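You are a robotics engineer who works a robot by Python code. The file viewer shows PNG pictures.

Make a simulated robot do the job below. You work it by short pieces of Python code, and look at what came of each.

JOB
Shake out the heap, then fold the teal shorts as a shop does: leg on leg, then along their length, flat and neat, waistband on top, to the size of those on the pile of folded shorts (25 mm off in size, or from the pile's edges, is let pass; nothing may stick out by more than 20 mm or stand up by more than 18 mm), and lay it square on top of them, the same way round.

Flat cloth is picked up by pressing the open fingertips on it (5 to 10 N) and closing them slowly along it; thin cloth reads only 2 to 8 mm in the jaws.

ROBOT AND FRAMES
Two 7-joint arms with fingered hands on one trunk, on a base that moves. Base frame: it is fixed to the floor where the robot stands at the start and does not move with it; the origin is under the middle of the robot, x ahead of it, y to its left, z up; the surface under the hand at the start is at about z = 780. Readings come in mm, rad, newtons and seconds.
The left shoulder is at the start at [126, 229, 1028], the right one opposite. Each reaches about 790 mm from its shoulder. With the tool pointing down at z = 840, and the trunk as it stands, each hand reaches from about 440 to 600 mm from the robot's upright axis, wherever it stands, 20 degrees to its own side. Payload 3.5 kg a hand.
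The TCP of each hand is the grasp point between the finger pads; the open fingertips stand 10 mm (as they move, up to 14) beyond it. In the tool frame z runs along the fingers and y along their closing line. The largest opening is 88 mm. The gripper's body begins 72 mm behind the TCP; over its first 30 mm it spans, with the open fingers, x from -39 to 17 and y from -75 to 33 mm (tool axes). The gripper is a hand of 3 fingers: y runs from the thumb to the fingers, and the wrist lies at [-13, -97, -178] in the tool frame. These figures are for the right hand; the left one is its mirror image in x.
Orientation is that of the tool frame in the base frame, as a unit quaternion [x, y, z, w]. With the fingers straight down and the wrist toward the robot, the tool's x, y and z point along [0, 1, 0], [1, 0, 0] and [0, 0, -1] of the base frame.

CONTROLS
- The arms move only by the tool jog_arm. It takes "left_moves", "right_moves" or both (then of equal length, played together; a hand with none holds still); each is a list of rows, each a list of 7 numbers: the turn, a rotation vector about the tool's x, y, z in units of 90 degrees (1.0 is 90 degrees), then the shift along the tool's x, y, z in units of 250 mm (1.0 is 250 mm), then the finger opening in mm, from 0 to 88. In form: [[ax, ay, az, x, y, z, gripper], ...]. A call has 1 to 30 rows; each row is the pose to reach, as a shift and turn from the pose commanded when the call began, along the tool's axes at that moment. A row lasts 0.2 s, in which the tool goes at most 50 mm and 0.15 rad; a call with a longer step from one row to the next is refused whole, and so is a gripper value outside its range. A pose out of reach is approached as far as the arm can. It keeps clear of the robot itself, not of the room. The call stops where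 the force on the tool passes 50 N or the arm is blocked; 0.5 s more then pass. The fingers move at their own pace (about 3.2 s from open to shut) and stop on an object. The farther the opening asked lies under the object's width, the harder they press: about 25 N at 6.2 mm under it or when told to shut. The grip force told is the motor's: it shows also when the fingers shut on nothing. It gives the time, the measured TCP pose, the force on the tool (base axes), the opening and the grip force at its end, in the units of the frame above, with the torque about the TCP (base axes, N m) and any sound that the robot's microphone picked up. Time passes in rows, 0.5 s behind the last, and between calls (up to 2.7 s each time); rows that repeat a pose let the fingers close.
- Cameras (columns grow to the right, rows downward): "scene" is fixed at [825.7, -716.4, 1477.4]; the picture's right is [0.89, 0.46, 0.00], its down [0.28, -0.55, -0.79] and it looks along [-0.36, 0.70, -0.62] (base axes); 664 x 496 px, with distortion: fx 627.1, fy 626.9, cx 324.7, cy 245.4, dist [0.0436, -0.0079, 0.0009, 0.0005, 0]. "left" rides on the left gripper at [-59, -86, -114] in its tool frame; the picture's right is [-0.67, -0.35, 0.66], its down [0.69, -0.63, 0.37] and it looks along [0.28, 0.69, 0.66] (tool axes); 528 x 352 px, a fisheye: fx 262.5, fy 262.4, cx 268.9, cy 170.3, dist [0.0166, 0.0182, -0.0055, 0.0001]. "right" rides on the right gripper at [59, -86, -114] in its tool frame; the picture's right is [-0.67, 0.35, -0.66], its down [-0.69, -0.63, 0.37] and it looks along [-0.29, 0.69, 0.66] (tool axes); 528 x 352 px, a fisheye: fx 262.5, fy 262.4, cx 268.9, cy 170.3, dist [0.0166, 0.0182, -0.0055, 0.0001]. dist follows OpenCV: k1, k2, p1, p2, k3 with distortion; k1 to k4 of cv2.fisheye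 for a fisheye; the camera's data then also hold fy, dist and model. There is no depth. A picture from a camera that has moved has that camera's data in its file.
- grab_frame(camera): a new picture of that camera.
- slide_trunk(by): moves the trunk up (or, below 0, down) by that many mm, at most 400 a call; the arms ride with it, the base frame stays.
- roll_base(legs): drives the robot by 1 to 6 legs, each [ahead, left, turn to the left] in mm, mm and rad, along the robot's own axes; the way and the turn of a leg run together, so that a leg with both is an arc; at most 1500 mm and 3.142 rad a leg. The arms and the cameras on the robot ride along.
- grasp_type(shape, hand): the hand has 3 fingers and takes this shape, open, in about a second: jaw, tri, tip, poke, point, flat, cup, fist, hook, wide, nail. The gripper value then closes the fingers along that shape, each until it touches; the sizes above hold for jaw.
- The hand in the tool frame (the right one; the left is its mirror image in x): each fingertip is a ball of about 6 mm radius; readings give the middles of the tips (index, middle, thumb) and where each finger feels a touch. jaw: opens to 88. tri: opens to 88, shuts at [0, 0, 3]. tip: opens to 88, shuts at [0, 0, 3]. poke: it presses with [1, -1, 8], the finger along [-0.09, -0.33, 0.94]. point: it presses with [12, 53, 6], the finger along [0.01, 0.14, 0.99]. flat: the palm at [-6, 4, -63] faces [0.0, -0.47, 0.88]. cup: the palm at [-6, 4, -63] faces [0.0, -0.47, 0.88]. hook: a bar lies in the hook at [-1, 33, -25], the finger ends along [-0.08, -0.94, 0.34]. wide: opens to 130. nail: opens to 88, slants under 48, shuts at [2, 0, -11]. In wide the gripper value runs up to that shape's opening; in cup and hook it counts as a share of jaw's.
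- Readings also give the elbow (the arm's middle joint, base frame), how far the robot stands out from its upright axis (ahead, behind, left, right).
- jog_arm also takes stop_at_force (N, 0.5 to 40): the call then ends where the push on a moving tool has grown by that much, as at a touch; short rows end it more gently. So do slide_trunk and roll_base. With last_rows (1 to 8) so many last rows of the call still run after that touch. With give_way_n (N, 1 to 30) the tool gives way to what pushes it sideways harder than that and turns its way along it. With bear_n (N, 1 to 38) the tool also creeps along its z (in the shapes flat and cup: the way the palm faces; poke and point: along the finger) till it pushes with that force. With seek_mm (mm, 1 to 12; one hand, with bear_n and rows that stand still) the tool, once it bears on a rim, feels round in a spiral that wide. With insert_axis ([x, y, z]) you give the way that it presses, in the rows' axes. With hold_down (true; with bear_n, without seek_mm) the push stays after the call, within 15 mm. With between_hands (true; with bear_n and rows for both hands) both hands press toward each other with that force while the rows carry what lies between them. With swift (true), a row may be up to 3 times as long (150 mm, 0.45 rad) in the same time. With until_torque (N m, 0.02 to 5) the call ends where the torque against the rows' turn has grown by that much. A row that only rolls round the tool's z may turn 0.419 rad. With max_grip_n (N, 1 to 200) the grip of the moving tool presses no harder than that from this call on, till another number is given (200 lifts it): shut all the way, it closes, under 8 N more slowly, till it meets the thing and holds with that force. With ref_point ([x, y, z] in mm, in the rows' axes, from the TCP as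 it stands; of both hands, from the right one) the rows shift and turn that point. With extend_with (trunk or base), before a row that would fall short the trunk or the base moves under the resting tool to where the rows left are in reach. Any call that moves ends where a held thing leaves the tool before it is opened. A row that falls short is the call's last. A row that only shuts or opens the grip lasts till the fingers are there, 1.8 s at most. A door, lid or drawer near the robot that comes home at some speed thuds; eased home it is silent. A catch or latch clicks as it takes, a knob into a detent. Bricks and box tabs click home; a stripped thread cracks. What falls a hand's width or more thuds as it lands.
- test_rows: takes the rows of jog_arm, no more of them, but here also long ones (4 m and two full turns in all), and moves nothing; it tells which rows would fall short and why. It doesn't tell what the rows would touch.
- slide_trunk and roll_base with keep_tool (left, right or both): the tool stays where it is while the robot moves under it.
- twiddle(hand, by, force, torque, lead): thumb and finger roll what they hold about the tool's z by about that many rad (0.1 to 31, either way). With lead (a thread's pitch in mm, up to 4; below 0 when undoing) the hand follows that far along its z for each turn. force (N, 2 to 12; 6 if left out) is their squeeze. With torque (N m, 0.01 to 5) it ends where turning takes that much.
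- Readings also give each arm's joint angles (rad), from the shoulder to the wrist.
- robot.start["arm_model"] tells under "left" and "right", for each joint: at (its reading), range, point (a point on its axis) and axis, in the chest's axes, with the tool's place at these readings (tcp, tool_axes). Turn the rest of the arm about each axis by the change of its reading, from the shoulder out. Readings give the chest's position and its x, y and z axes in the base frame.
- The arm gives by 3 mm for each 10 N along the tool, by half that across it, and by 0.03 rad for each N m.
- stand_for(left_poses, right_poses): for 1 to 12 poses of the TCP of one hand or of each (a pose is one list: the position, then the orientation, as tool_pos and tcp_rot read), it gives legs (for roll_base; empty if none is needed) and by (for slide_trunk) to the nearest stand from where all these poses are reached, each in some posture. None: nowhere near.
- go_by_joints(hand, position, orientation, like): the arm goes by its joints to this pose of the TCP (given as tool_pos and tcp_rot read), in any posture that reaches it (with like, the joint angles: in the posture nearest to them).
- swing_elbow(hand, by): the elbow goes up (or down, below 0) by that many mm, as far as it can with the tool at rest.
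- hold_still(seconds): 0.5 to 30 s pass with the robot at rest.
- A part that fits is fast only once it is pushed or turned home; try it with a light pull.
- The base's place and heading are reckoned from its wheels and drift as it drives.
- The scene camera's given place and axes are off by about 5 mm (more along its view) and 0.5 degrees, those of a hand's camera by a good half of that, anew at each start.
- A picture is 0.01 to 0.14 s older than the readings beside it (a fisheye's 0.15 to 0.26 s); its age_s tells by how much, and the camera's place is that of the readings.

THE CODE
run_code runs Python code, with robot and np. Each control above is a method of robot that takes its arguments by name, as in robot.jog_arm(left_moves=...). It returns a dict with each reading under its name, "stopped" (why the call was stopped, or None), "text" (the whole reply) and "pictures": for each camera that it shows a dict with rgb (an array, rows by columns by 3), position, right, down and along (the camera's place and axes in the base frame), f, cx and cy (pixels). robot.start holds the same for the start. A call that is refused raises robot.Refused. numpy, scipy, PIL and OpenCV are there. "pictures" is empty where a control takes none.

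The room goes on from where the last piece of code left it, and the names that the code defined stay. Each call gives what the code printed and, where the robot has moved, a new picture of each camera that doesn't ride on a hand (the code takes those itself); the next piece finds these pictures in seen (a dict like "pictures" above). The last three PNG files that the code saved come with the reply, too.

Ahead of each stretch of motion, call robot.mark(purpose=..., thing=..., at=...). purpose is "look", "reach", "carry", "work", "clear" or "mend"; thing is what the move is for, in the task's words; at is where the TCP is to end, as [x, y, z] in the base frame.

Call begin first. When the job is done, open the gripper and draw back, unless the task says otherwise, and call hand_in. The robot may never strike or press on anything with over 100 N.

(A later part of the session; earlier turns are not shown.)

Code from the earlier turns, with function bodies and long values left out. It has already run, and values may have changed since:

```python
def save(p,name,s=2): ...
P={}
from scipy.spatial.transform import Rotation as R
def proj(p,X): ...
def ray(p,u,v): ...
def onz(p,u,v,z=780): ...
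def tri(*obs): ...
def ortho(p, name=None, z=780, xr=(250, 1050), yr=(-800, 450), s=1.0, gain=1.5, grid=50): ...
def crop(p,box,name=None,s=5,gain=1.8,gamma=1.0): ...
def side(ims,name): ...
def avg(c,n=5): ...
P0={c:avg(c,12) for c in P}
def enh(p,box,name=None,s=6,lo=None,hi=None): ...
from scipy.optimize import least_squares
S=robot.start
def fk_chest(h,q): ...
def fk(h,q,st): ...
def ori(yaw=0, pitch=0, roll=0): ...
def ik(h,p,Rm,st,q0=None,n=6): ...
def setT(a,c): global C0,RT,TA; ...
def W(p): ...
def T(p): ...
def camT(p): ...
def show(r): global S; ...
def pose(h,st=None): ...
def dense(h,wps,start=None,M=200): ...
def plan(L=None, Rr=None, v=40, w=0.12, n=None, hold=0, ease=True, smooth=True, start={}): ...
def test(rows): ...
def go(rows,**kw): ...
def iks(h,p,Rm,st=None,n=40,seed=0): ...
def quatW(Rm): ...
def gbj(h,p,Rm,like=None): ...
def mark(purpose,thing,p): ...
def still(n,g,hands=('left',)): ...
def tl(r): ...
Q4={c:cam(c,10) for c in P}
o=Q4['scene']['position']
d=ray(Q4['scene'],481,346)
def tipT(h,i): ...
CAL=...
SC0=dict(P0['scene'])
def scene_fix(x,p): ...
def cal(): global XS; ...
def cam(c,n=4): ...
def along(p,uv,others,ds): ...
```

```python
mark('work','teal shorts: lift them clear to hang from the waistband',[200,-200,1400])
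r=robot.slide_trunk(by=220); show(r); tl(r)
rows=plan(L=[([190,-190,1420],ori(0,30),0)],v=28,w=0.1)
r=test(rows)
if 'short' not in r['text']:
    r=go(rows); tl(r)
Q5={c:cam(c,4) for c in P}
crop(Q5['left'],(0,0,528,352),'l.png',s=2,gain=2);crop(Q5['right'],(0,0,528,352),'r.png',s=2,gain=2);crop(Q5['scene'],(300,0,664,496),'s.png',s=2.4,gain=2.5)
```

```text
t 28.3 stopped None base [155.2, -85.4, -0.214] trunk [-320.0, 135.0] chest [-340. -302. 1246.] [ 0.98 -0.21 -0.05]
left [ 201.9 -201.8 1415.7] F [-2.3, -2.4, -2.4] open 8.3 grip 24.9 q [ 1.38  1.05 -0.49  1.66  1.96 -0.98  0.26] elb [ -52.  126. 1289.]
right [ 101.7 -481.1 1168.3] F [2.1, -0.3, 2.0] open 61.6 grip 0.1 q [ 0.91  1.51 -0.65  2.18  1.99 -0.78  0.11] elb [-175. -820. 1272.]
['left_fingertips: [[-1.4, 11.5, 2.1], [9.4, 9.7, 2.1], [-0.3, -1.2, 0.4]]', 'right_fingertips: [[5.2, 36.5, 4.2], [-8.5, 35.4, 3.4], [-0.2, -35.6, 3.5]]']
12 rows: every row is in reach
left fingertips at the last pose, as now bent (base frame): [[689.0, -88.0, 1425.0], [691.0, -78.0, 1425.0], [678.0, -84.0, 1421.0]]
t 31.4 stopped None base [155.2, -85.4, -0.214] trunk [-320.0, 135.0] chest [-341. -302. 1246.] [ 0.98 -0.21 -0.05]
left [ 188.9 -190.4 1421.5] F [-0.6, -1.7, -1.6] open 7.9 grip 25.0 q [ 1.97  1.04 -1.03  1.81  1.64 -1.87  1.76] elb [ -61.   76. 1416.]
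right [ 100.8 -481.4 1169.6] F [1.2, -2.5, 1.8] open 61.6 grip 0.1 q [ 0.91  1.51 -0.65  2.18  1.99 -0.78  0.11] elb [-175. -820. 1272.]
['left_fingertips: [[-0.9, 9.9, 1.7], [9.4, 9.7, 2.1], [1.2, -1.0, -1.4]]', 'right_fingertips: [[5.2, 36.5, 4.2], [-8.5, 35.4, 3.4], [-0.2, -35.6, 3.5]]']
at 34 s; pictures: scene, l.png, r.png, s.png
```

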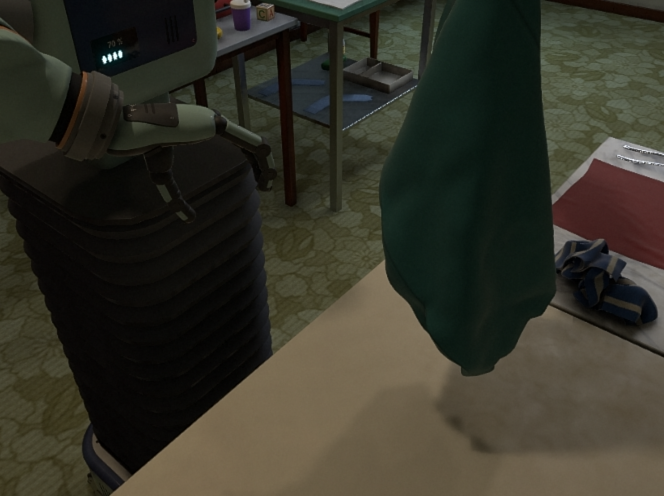

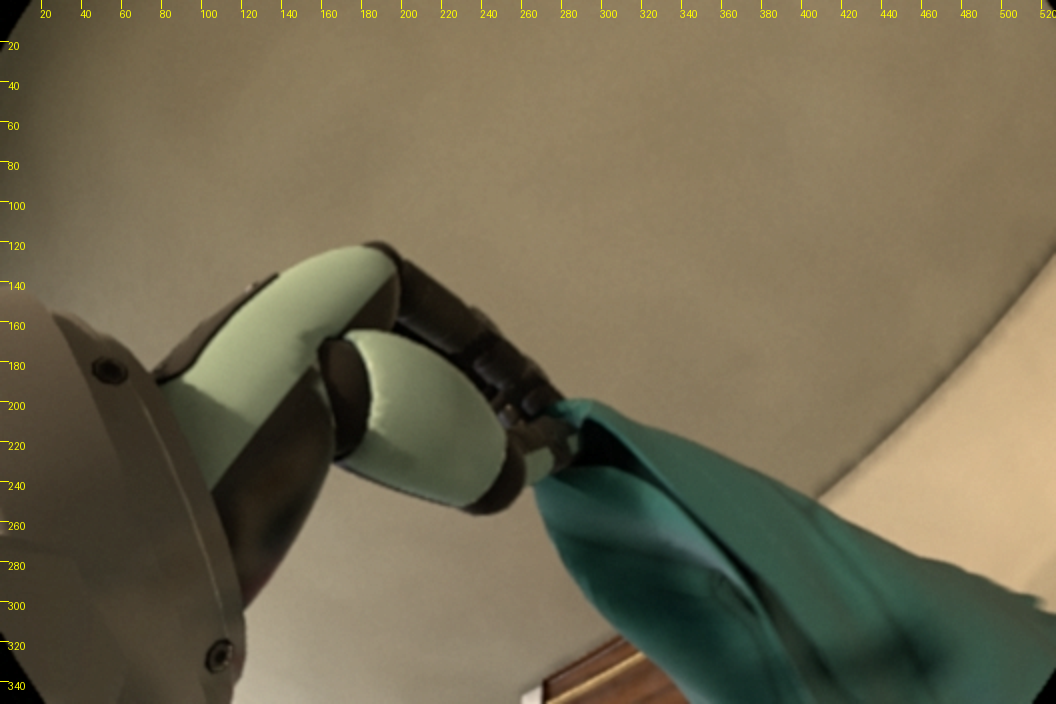

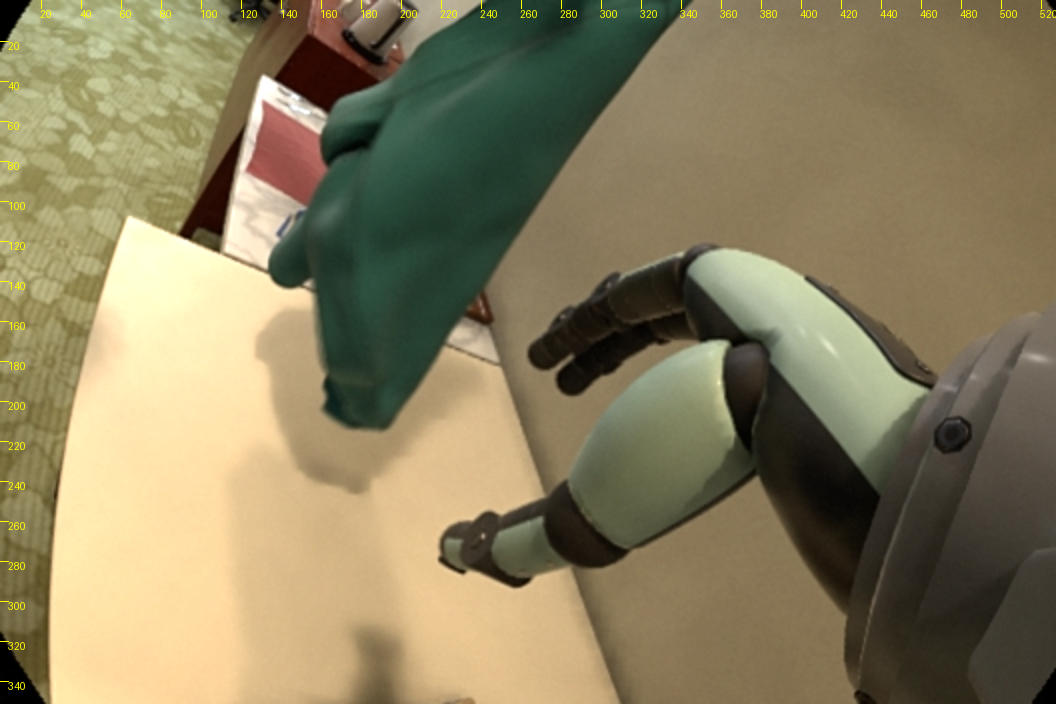

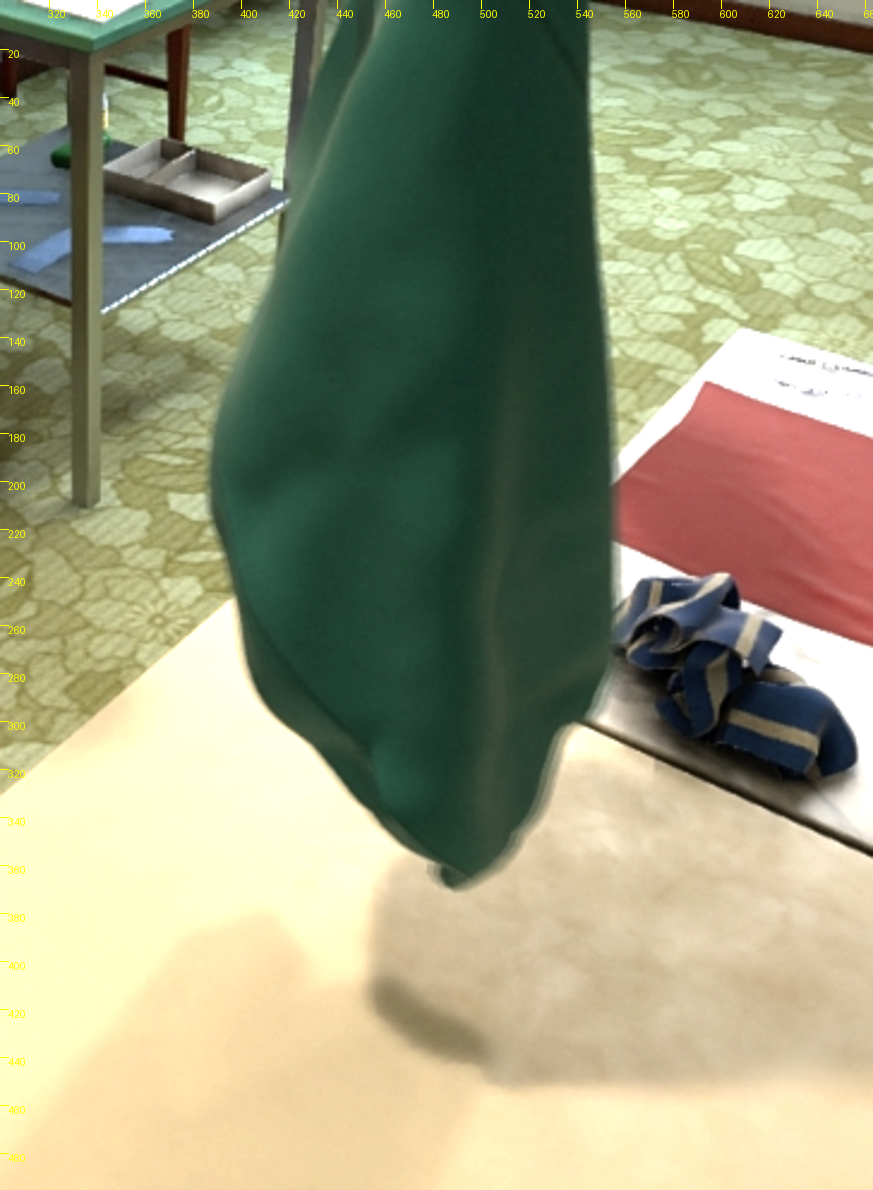

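```python
Q5={c:cam(c,6) for c in P}
enh(Q5['right'],(110,0,360,230),'r.png',s=4.5,lo=2,hi=65)
enh(Q5['left'],(250,180,528,352),'l.png',s=4,lo=5,hi=70)
enh(Q5['scene'],(360,0,580,400),'s.png',s=3,lo=2,hi=45)
print(Q5['right']['position'],Q5['right']['along'],Q5['left']['position'])
```

```text
[ -15.23852477 -547.66154454 1247.7       ] [ 0.73397087  0.56214291 -0.3811    ] [  57.60837781 -249.15973753 1476.6       ]
at 34 s; pictures: r.png, l.png, s.png
```

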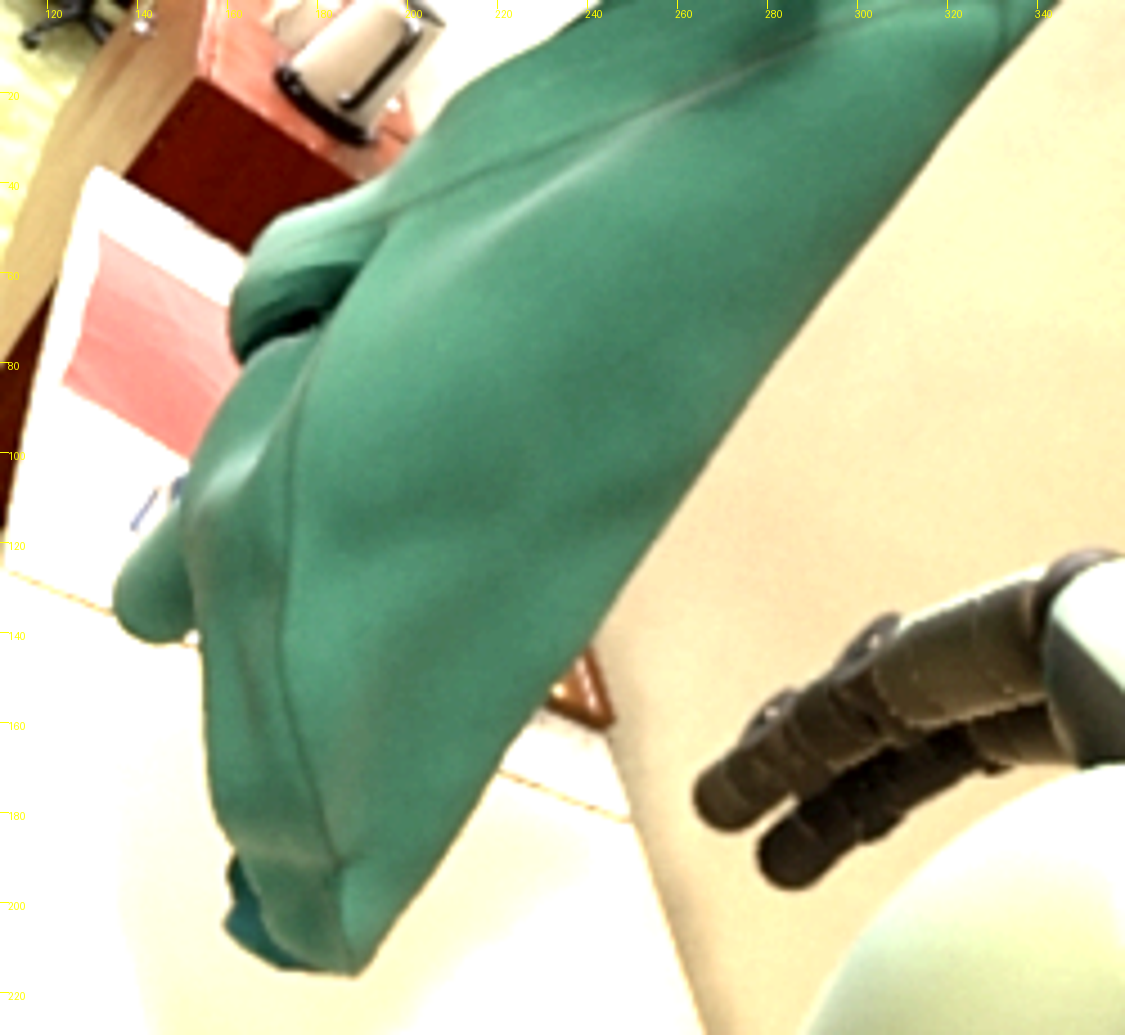

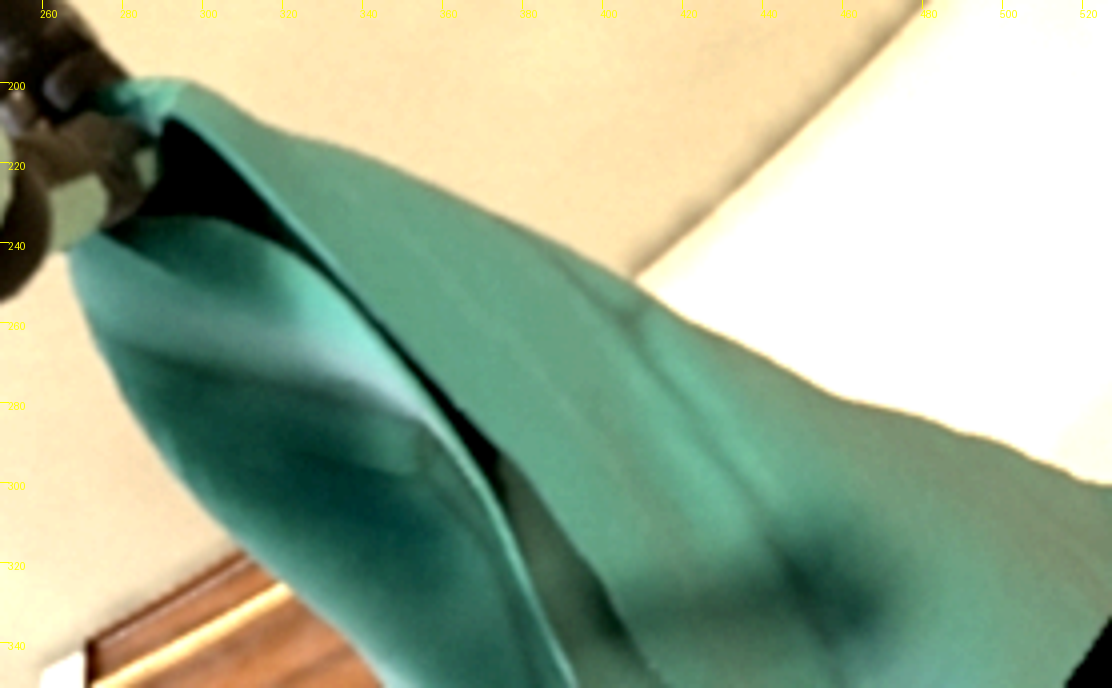

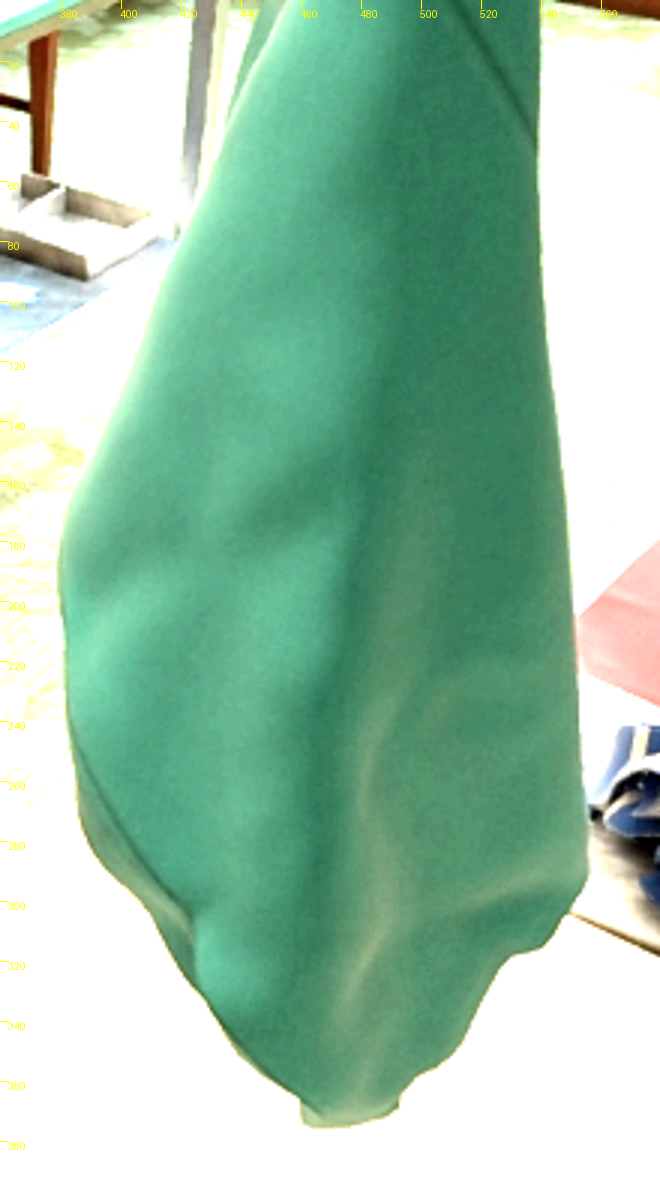

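```python
along(Q5['right'],(165,70),[Q5['scene']],range(340,480,20))
rows=plan(L=[([290,-235,1385],ori(55,5,-55),0)],Rr=[([165,-450,1085],ori(-25,0,75),66)],v=20,w=0.09)
r=test(rows)
```

```text
340 [  84. -252. 1112.] [array([363., 147.])] 332.0
360 [  89. -234. 1105.] [array([376., 148.])] 335.0
380 [  95. -217. 1097.] [array([388., 150.])] 339.0
400 [ 101. -200. 1089.] [array([400., 152.])] 344.0
420 [ 107. -182. 1081.] [array([411., 153.])] 351.0
440 [ 113. -165. 1073.] [array([422., 155.])] 358.0
460 [ 119. -147. 1065.] [array([433., 156.])] 366.0
21 rows: every row is in reach
left fingertips at the last pose, as now bent (base frame): [[777.0, -144.0, 1385.0], [773.0, -140.0, 1377.0], [768.0, -150.0, 1384.0]]
right fingertips at the last pose, as now bent (base frame): [[634.0, -350.0, 1089.0], [631.0, -354.0, 1076.0], [575.0, -309.0, 1084.0]]
at 34 s; pictures: scene
```

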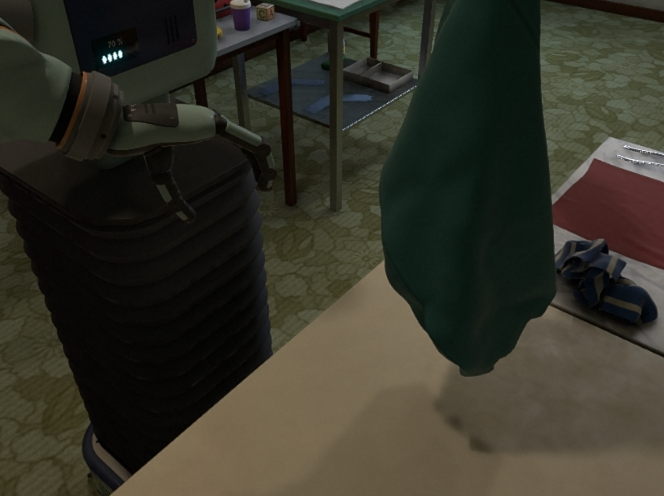

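```python
mark('reach','second waistband corner of the teal shorts',[165,-450,1085])
r=go(rows); tl(r)
Q6={c:cam(c,3) for c in P}
crop(Q6['left'],(0,0,528,352),'l.png',s=2,gain=2);crop(Q6['right'],(0,0,528,352),'r.png',s=2.5,gain=2.5);crop(Q6['scene'],(300,0,664,496),'s.png',s=2.4,gain=2.8)
```

```text
t 39.4 stopped None base [155.2, -85.4, -0.214] trunk [-320.0, 135.0] chest [-340. -302. 1245.] [ 0.98 -0.21 -0.05]
left [ 289.9 -234.9 1385.1] F [0.7, -3.0, -2.2] open 7.9 grip 24.9 q [ 1.85  0.73 -1.06  1.49  1.42 -1.99  3.02] elb [  -8.    2. 1372.]
right [ 165.6 -449.3 1085.5] F [-1.4, -1.2, -1.6] open 67.3 grip 0.1 q [ 0.23  0.64 -0.25  2.17  0.68 -0.82  1.9 ] elb [-219. -713. 1008.]
['left_fingertips: [[-0.9, 9.9, 1.7], [9.9, 8.8, 2.1], [1.2, -1.0, -1.4]]', 'right_fingertips: [[5.0, 37.9, 4.0], [-9.3, 39.4, 3.1], [0.4, -40.1, 2.9]]']
at 40 s; pictures: scene, l.png, r.png, s.png
```

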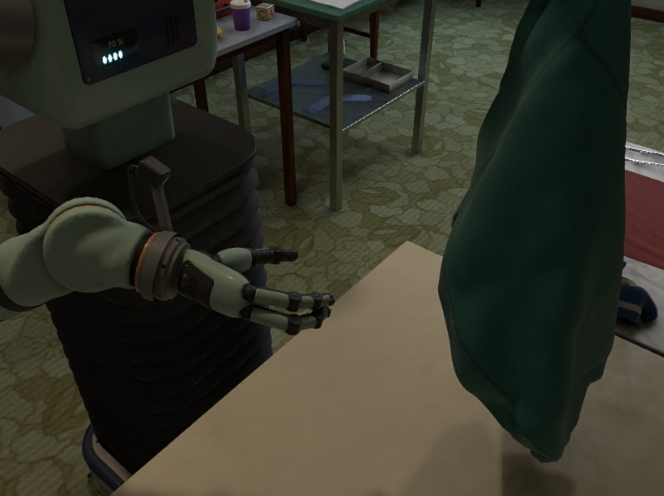

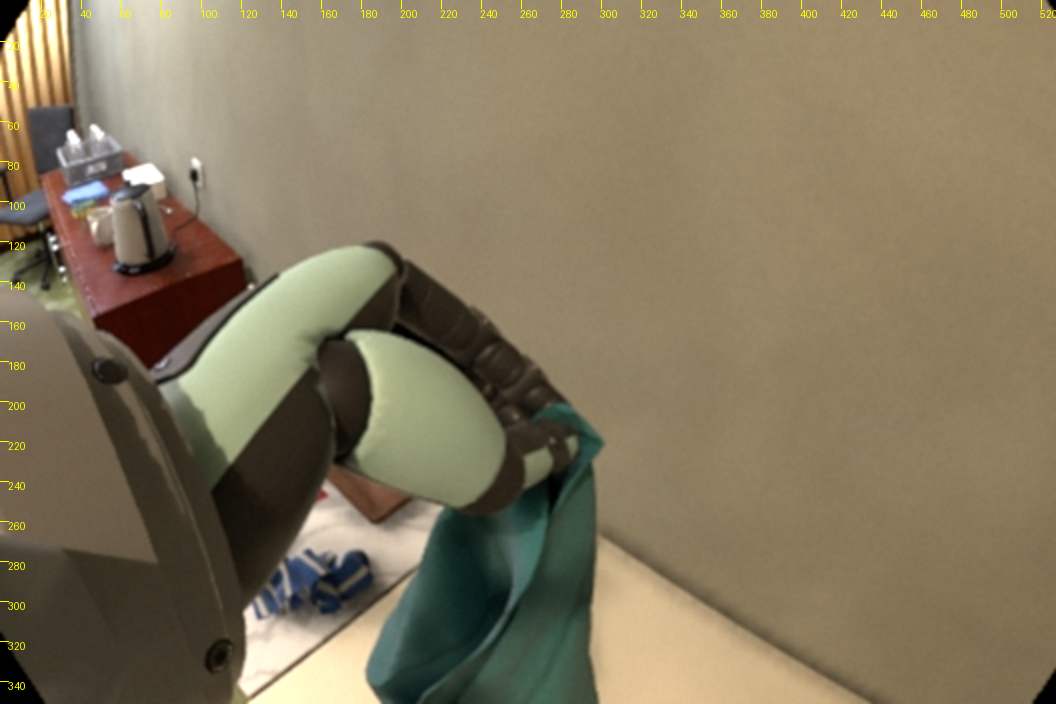

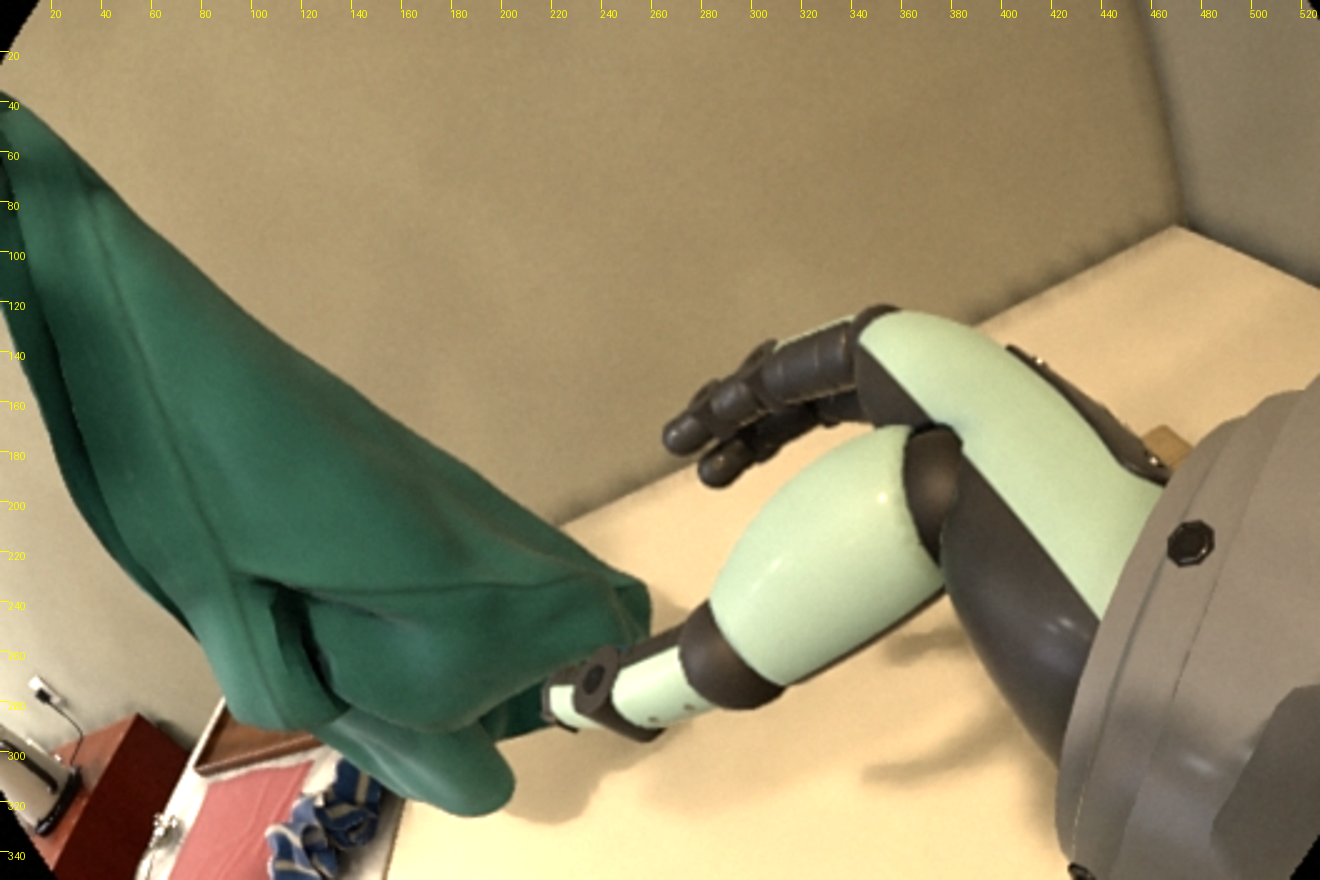

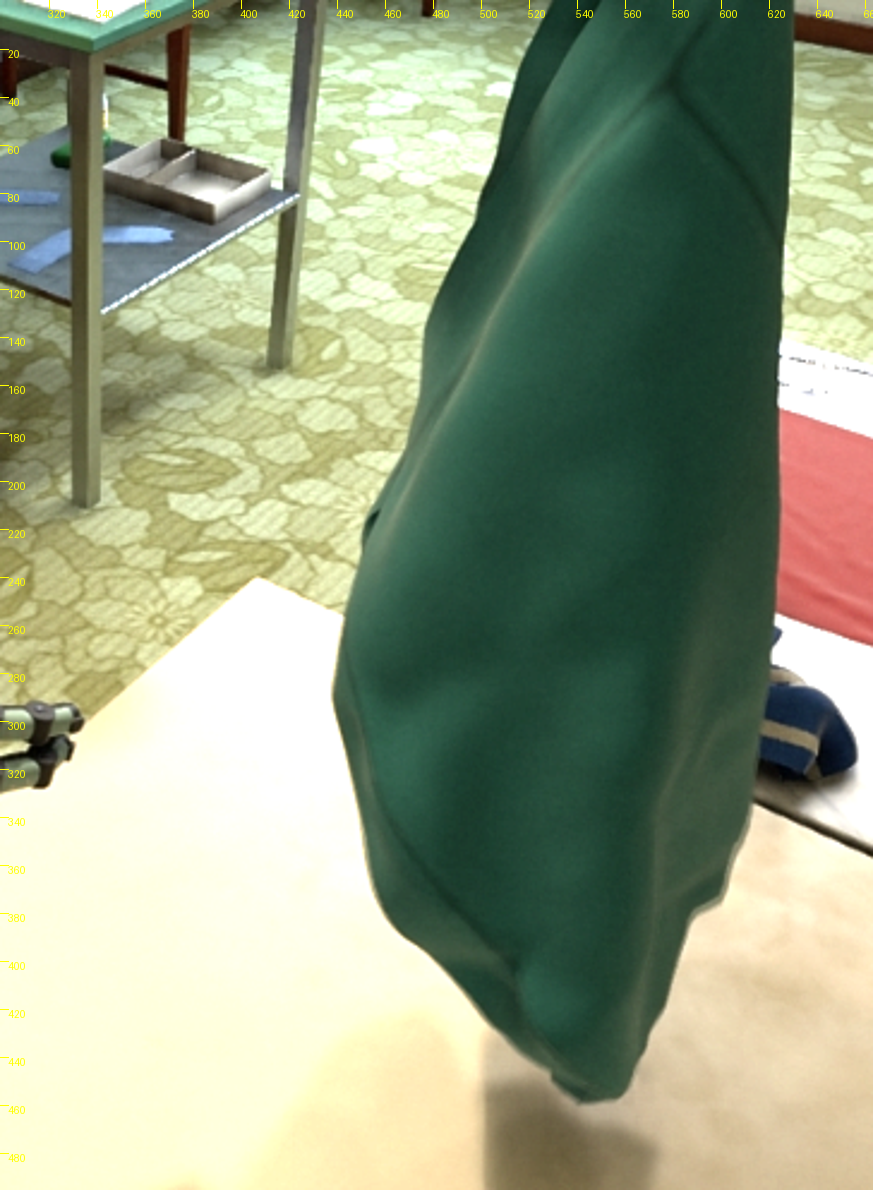

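```python
Q6={c:cam(c,10) for c in P}
enh(Q6['right'],(0,20,280,340),'r.png',s=3.6,lo=2,hi=60)
enh(Q6['scene'],(420,0,640,400),'s.png',s=3,lo=2,hi=45)
enh(Q6['left'],(160,180,340,352),'l.png',s=5,lo=5,hi=70)
print('centre junction',tri((Q6['scene'],579,37),(Q6['right'],37,78)))
along(Q6['right'],(92,228),[Q6['scene']],range(240,420,20))
```

```text
centre junction (array([ 301.2, -255.7, 1288.6]), [1.3, 1.3])
240 [ 187. -311. 1123.] [array([409., 191.])] 291.0
260 [ 198. -295. 1119.] [array([427., 191.])] 287.0
280 [ 210. -279. 1115.] [array([444., 192.])] 285.0
300 [ 222. -263. 1111.] [array([461., 192.])] 284.0
320 [ 234. -248. 1107.] [array([478., 193.])] 284.0
340 [ 245. -232. 1103.] [array([495., 193.])] 285.0
360 [ 257. -216. 1099.] [array([511., 194.])] 288.0
380 [ 269. -200. 1095.] [array([528., 194.])] 293.0
400 [ 280. -185. 1091.] [array([544., 195.])] 298.0
at 40 s; pictures: r.png, s.png, l.png
```

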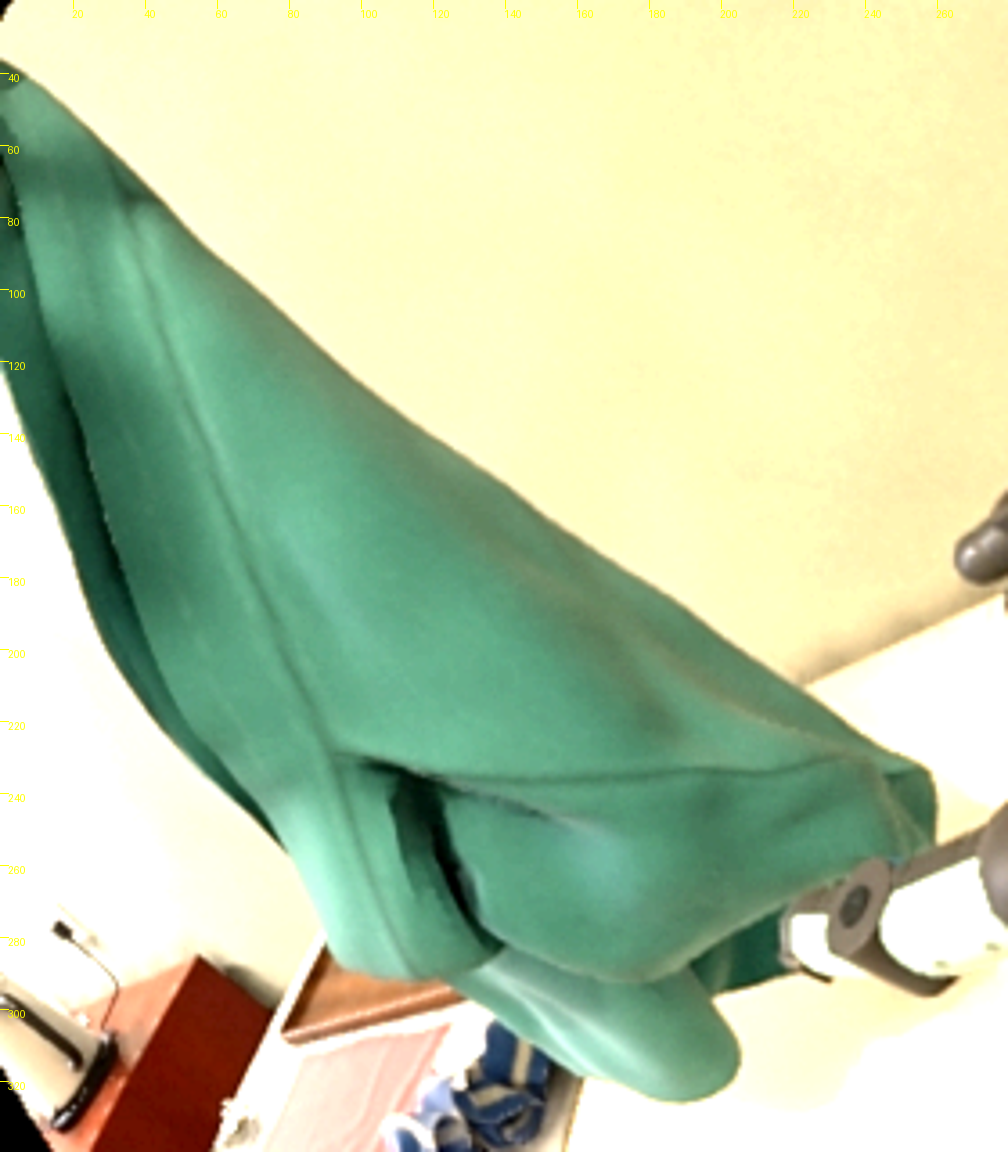

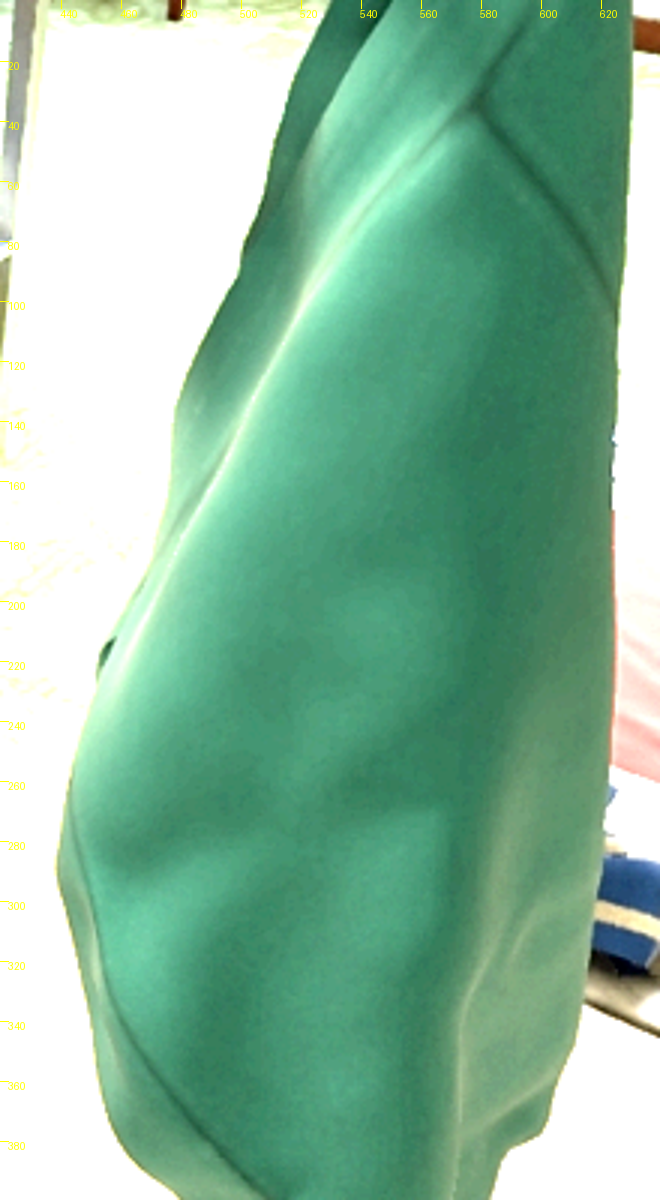

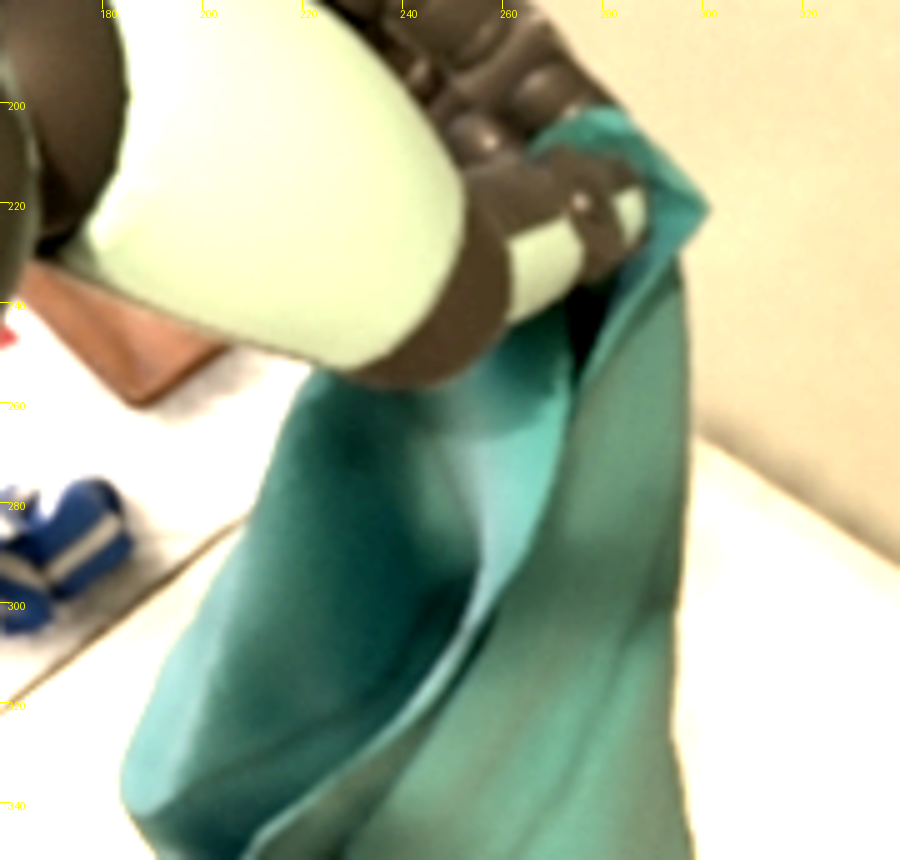

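```python
print('ring bottom',tri((Q6['scene'],452.5,221),(Q6['right'],93,286)))
along(Q6['right'],(70,243),[Q6['scene']],range(300,380,15))
import re
def tq(h,wps,**kw):
    rows=plan(**{('L' if h=='left' else 'Rr'):wps},**kw)
    r=robot.test_rows(**rows); return [l for l in r['text'].split('\n') if 'fingertips' not in l]
for pos in ([260,-215,1385],[220,-150,1385]):
  for o in [(30,10,0),(50,10,0),(50,30,0),(70,10,-20),(70,0,0),(40,20,30)]:
    print(pos,o,tq('left',[(pos,ori(*o))],w=0.14))
for pos in ([230,-250,1370],):
  for pt in (-30,-15,0):
    print(pt,tq('left',[([260,-240,1380],ori(-30,pt/2,0)),(pos,ori(-120,pt)),(pos,ori(-210,pt))],n=30,ease=False))
```

```text
ring bottom (array([ 196.2, -224.7, 1053.5]), [10.4, 10.4])
300 [ 199. -247. 1118.] [array([452., 174.])] 283.0
315 [ 207. -234. 1115.] [array([464., 173.])] 283.0
330 [ 214. -221. 1112.] [array([475., 173.])] 283.0
345 [ 222. -209. 1110.] [array([487., 172.])] 285.0
360 [ 230. -196. 1107.] [array([498., 172.])] 287.0
375 [ 237. -184. 1104.] [array([510., 172.])] 290.0
[260, -215, 1385] (30, 10, 0) ['every row is in reach']
[260, -215, 1385] (50, 10, 0) ['every row is in reach']
[260, -215, 1385] (50, 30, 0) ['every row is in reach']
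[260, -215, 1385] (70, 10, -20) ['every row is in reach']
[260, -215, 1385] (70, 0, 0) ['left hand would fall short: row 8, 9, 10 (row 8: the arm is stretched; short by 3.0 mm and 0.087 rad; no clear posture reaches the last pose from here; it does with the base 100.0 mm ahead and 0.0 to the left; it does with the tool turned by [-0.279, -0.436, 0.0] rad about the base axes; with extend_with the robot looks for a place from which the rows are in reach)']
[260, -215, 1385] (40, 20, 30) ['every row is in reach']
[220, -150, 1385] (30, 10, 0) ['every row is in reach']
[220, -150, 1385] (50, 10, 0) ['every row is in reach']
[220, -150, 1385] (50, 30, 0) ['every row is in reach']
[220, -150, 1385] (70, 10, -20) ['every row is in reach']
[220, -150, 1385] (70, 0, 0) ['every row is in reach']
[220, -150, 1385] (40, 20, 30) ['every row is in reach']
-30 ['left hand would fall short: row 11, 12, 13, 14, 15, 16, 17, 18, 19, 20, 21, 22, 23, 24, 25, 26, 27, 28, 29, 30 (row 11: the arm is stretched; short by 2.0 mm and 0.14 rad; the last pose is in reach with the trunk moved by 100.0 mm; with extend_with the robot looks for a place from which the rows are in reach)']
-15 ['left hand would fall short: row 14, 15, 16, 17, 18, 19, 20, 21, 22, 23, 24, 25, 26, 27, 28, 29, 30 (row 14: the arm is stretched; short by 2.0 mm and 0.087 rad; no clear posture reaches the last pose from here; it does with the base 200.0 mm ahead and 0.0 to the left; with extend_with the robot looks for a place from which the rows are in reach)']
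0 ['left hand would fall short: row 17, 18, 19, 20, 21, 22, 23, 24, 25, 26, 27, 28, 29, 30 (row 17: the arm is stretched; short by 3.0 mm and 0.192 rad; no clear posture reaches the last pose from here; it does with the base 300.0 mm ahead and 0.0 to the left; with extend_with the robot looks for a place from which the rows are in reach)']
at 40 s; pictures: scene
```

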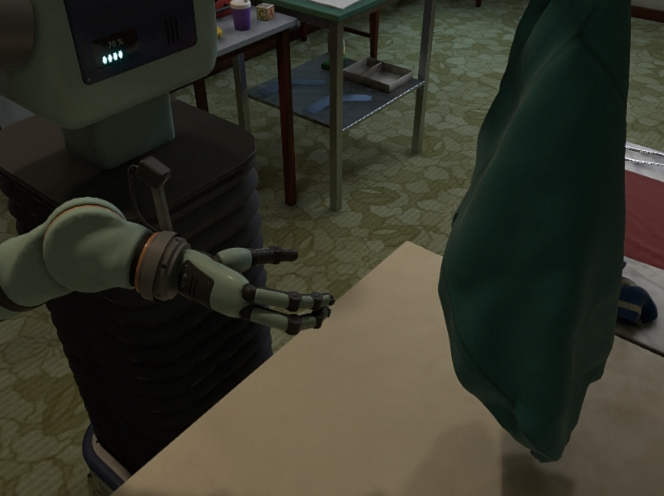

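```python
rows=plan(L=[([280,-238,1402],ori(62,15,-8),0),([280,-238,1368],ori(62,15,-5),0)],Rr=[([105,-385,1100],ori(-48,0,80),48),([100,-375,1100],ori(-52,0,80),44)],v=12,w=0.075)
r=test(rows)
if 'short' not in r['text']:
    mark('reach','side seam of the waistband of the teal shorts',[100,-375,1100])
    r=go(rows); tl(r)
    Q7={c:cam(c,6) for c in P}
    crop(Q7['left'],(0,0,528,352),'l.png',s=2,gain=2);crop(Q7['right'],(0,0,528,352),'r.png',s=2.5,gain=2.5);crop(Q7['scene'],(300,0,664,496),'s.png',s=2.4,gain=2.8)
```

```text
17 rows: left hand would fall short: row 13, 14, 15, 16, 17 (row 13: the arm is stretched; short by 2.0 mm and 0.105 rad; the last pose is in reach with the trunk moved by 50.0 mm; with extend_with the robot looks for a place from which the rows are in reach)
left fingertips at the last pose, as now bent (base frame): [[766.0, -143.0, 1369.0], [757.0, -137.0, 1368.0], [757.0, -151.0, 1368.0]]
right fingertips at the last pose, as now bent (base frame): [[575.0, -278.0, 1104.0], [572.0, -281.0, 1090.0], [539.0, -209.0, 1099.0]]
at 40 s; pictures: scene
```

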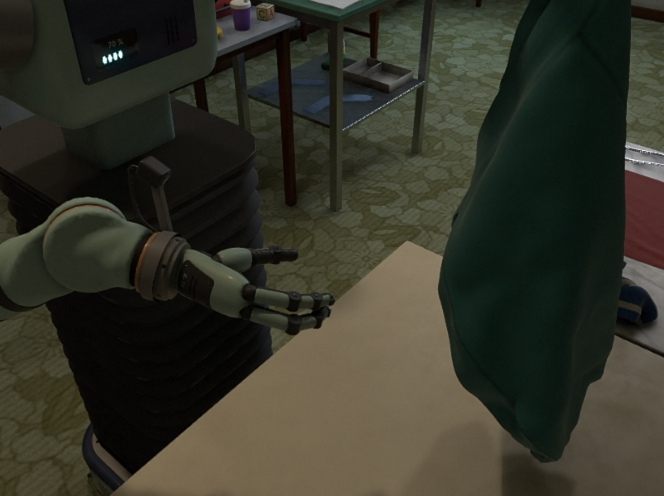

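```python
for pos,o in [([260,-225],(62,20,-10)),([255,-220],(60,22,-12)),([250,-215],(58,25,-15))]:
    rows=plan(L=[(pos+[1398],ori(*o),0),(pos+[1368],ori(*o),0)],Rr=[([100,-385,1100],ori(-45,0,80),48),([92,-375,1100],ori(-48,0,80),44)],v=12,w=0.075)
    r=test(rows)
    if 'short' not in r['text']: break
if 'short' not in r['text']:
    mark('reach','side seam of the waistband of the teal shorts',[92,-375,1100])
    r=go(rows); tl(r)
    Q7={c:cam(c,6) for c in P}
    crop(Q7['left'],(0,0,528,352),'l.png',s=2,gain=2);crop(Q7['right'],(0,0,528,352),'r.png',s=2.5,gain=2.5);crop(Q7['scene'],(300,0,664,496),'s.png',s=2.4,gain=2.8)
```

```text
16 rows: every row is in reach
left fingertips at the last pose, as now bent (base frame): [[749.0, -126.0, 1370.0], [740.0, -120.0, 1367.0], [740.0, -134.0, 1367.0]]
right fingertips at the last pose, as now bent (base frame): [[569.0, -275.0, 1104.0], [567.0, -278.0, 1090.0], [528.0, -209.0, 1099.0]]
t 43.8 stopped None base [155.2, -85.4, -0.214] trunk [-320.0, 135.0] chest [-340. -302. 1244.] [ 0.98 -0.21 -0.05]
left [ 259.4 -225.1 1367.7] F [0.2, -2.2, 0.4] open 5.4 grip 24.7 q [ 2.26  0.36 -1.68  0.81  2.2  -2.42  2.73] elb [ -41. -138. 1438.]
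right [  91.2 -374.8 1100.1] F [-0.5, 0.0, -2.3] open 44.6 grip 0.0 q [ 0.07  0.17 -0.61  2.43 -0.23 -1.29  2.37] elb [-273. -576.  944.]
['left_fingertips: [[-4.0, 10.3, 2.8], [9.2, 8.0, 2.1], [-0.7, -0.6, -0.3]]', 'right_fingertips: [[4.8, 27.4, 2.7], [-9.0, 27.8, 3.2], [-0.7, -29.0, 3.3]]']
at 46 s; pictures: scene, l.png, r.png, s.png
```

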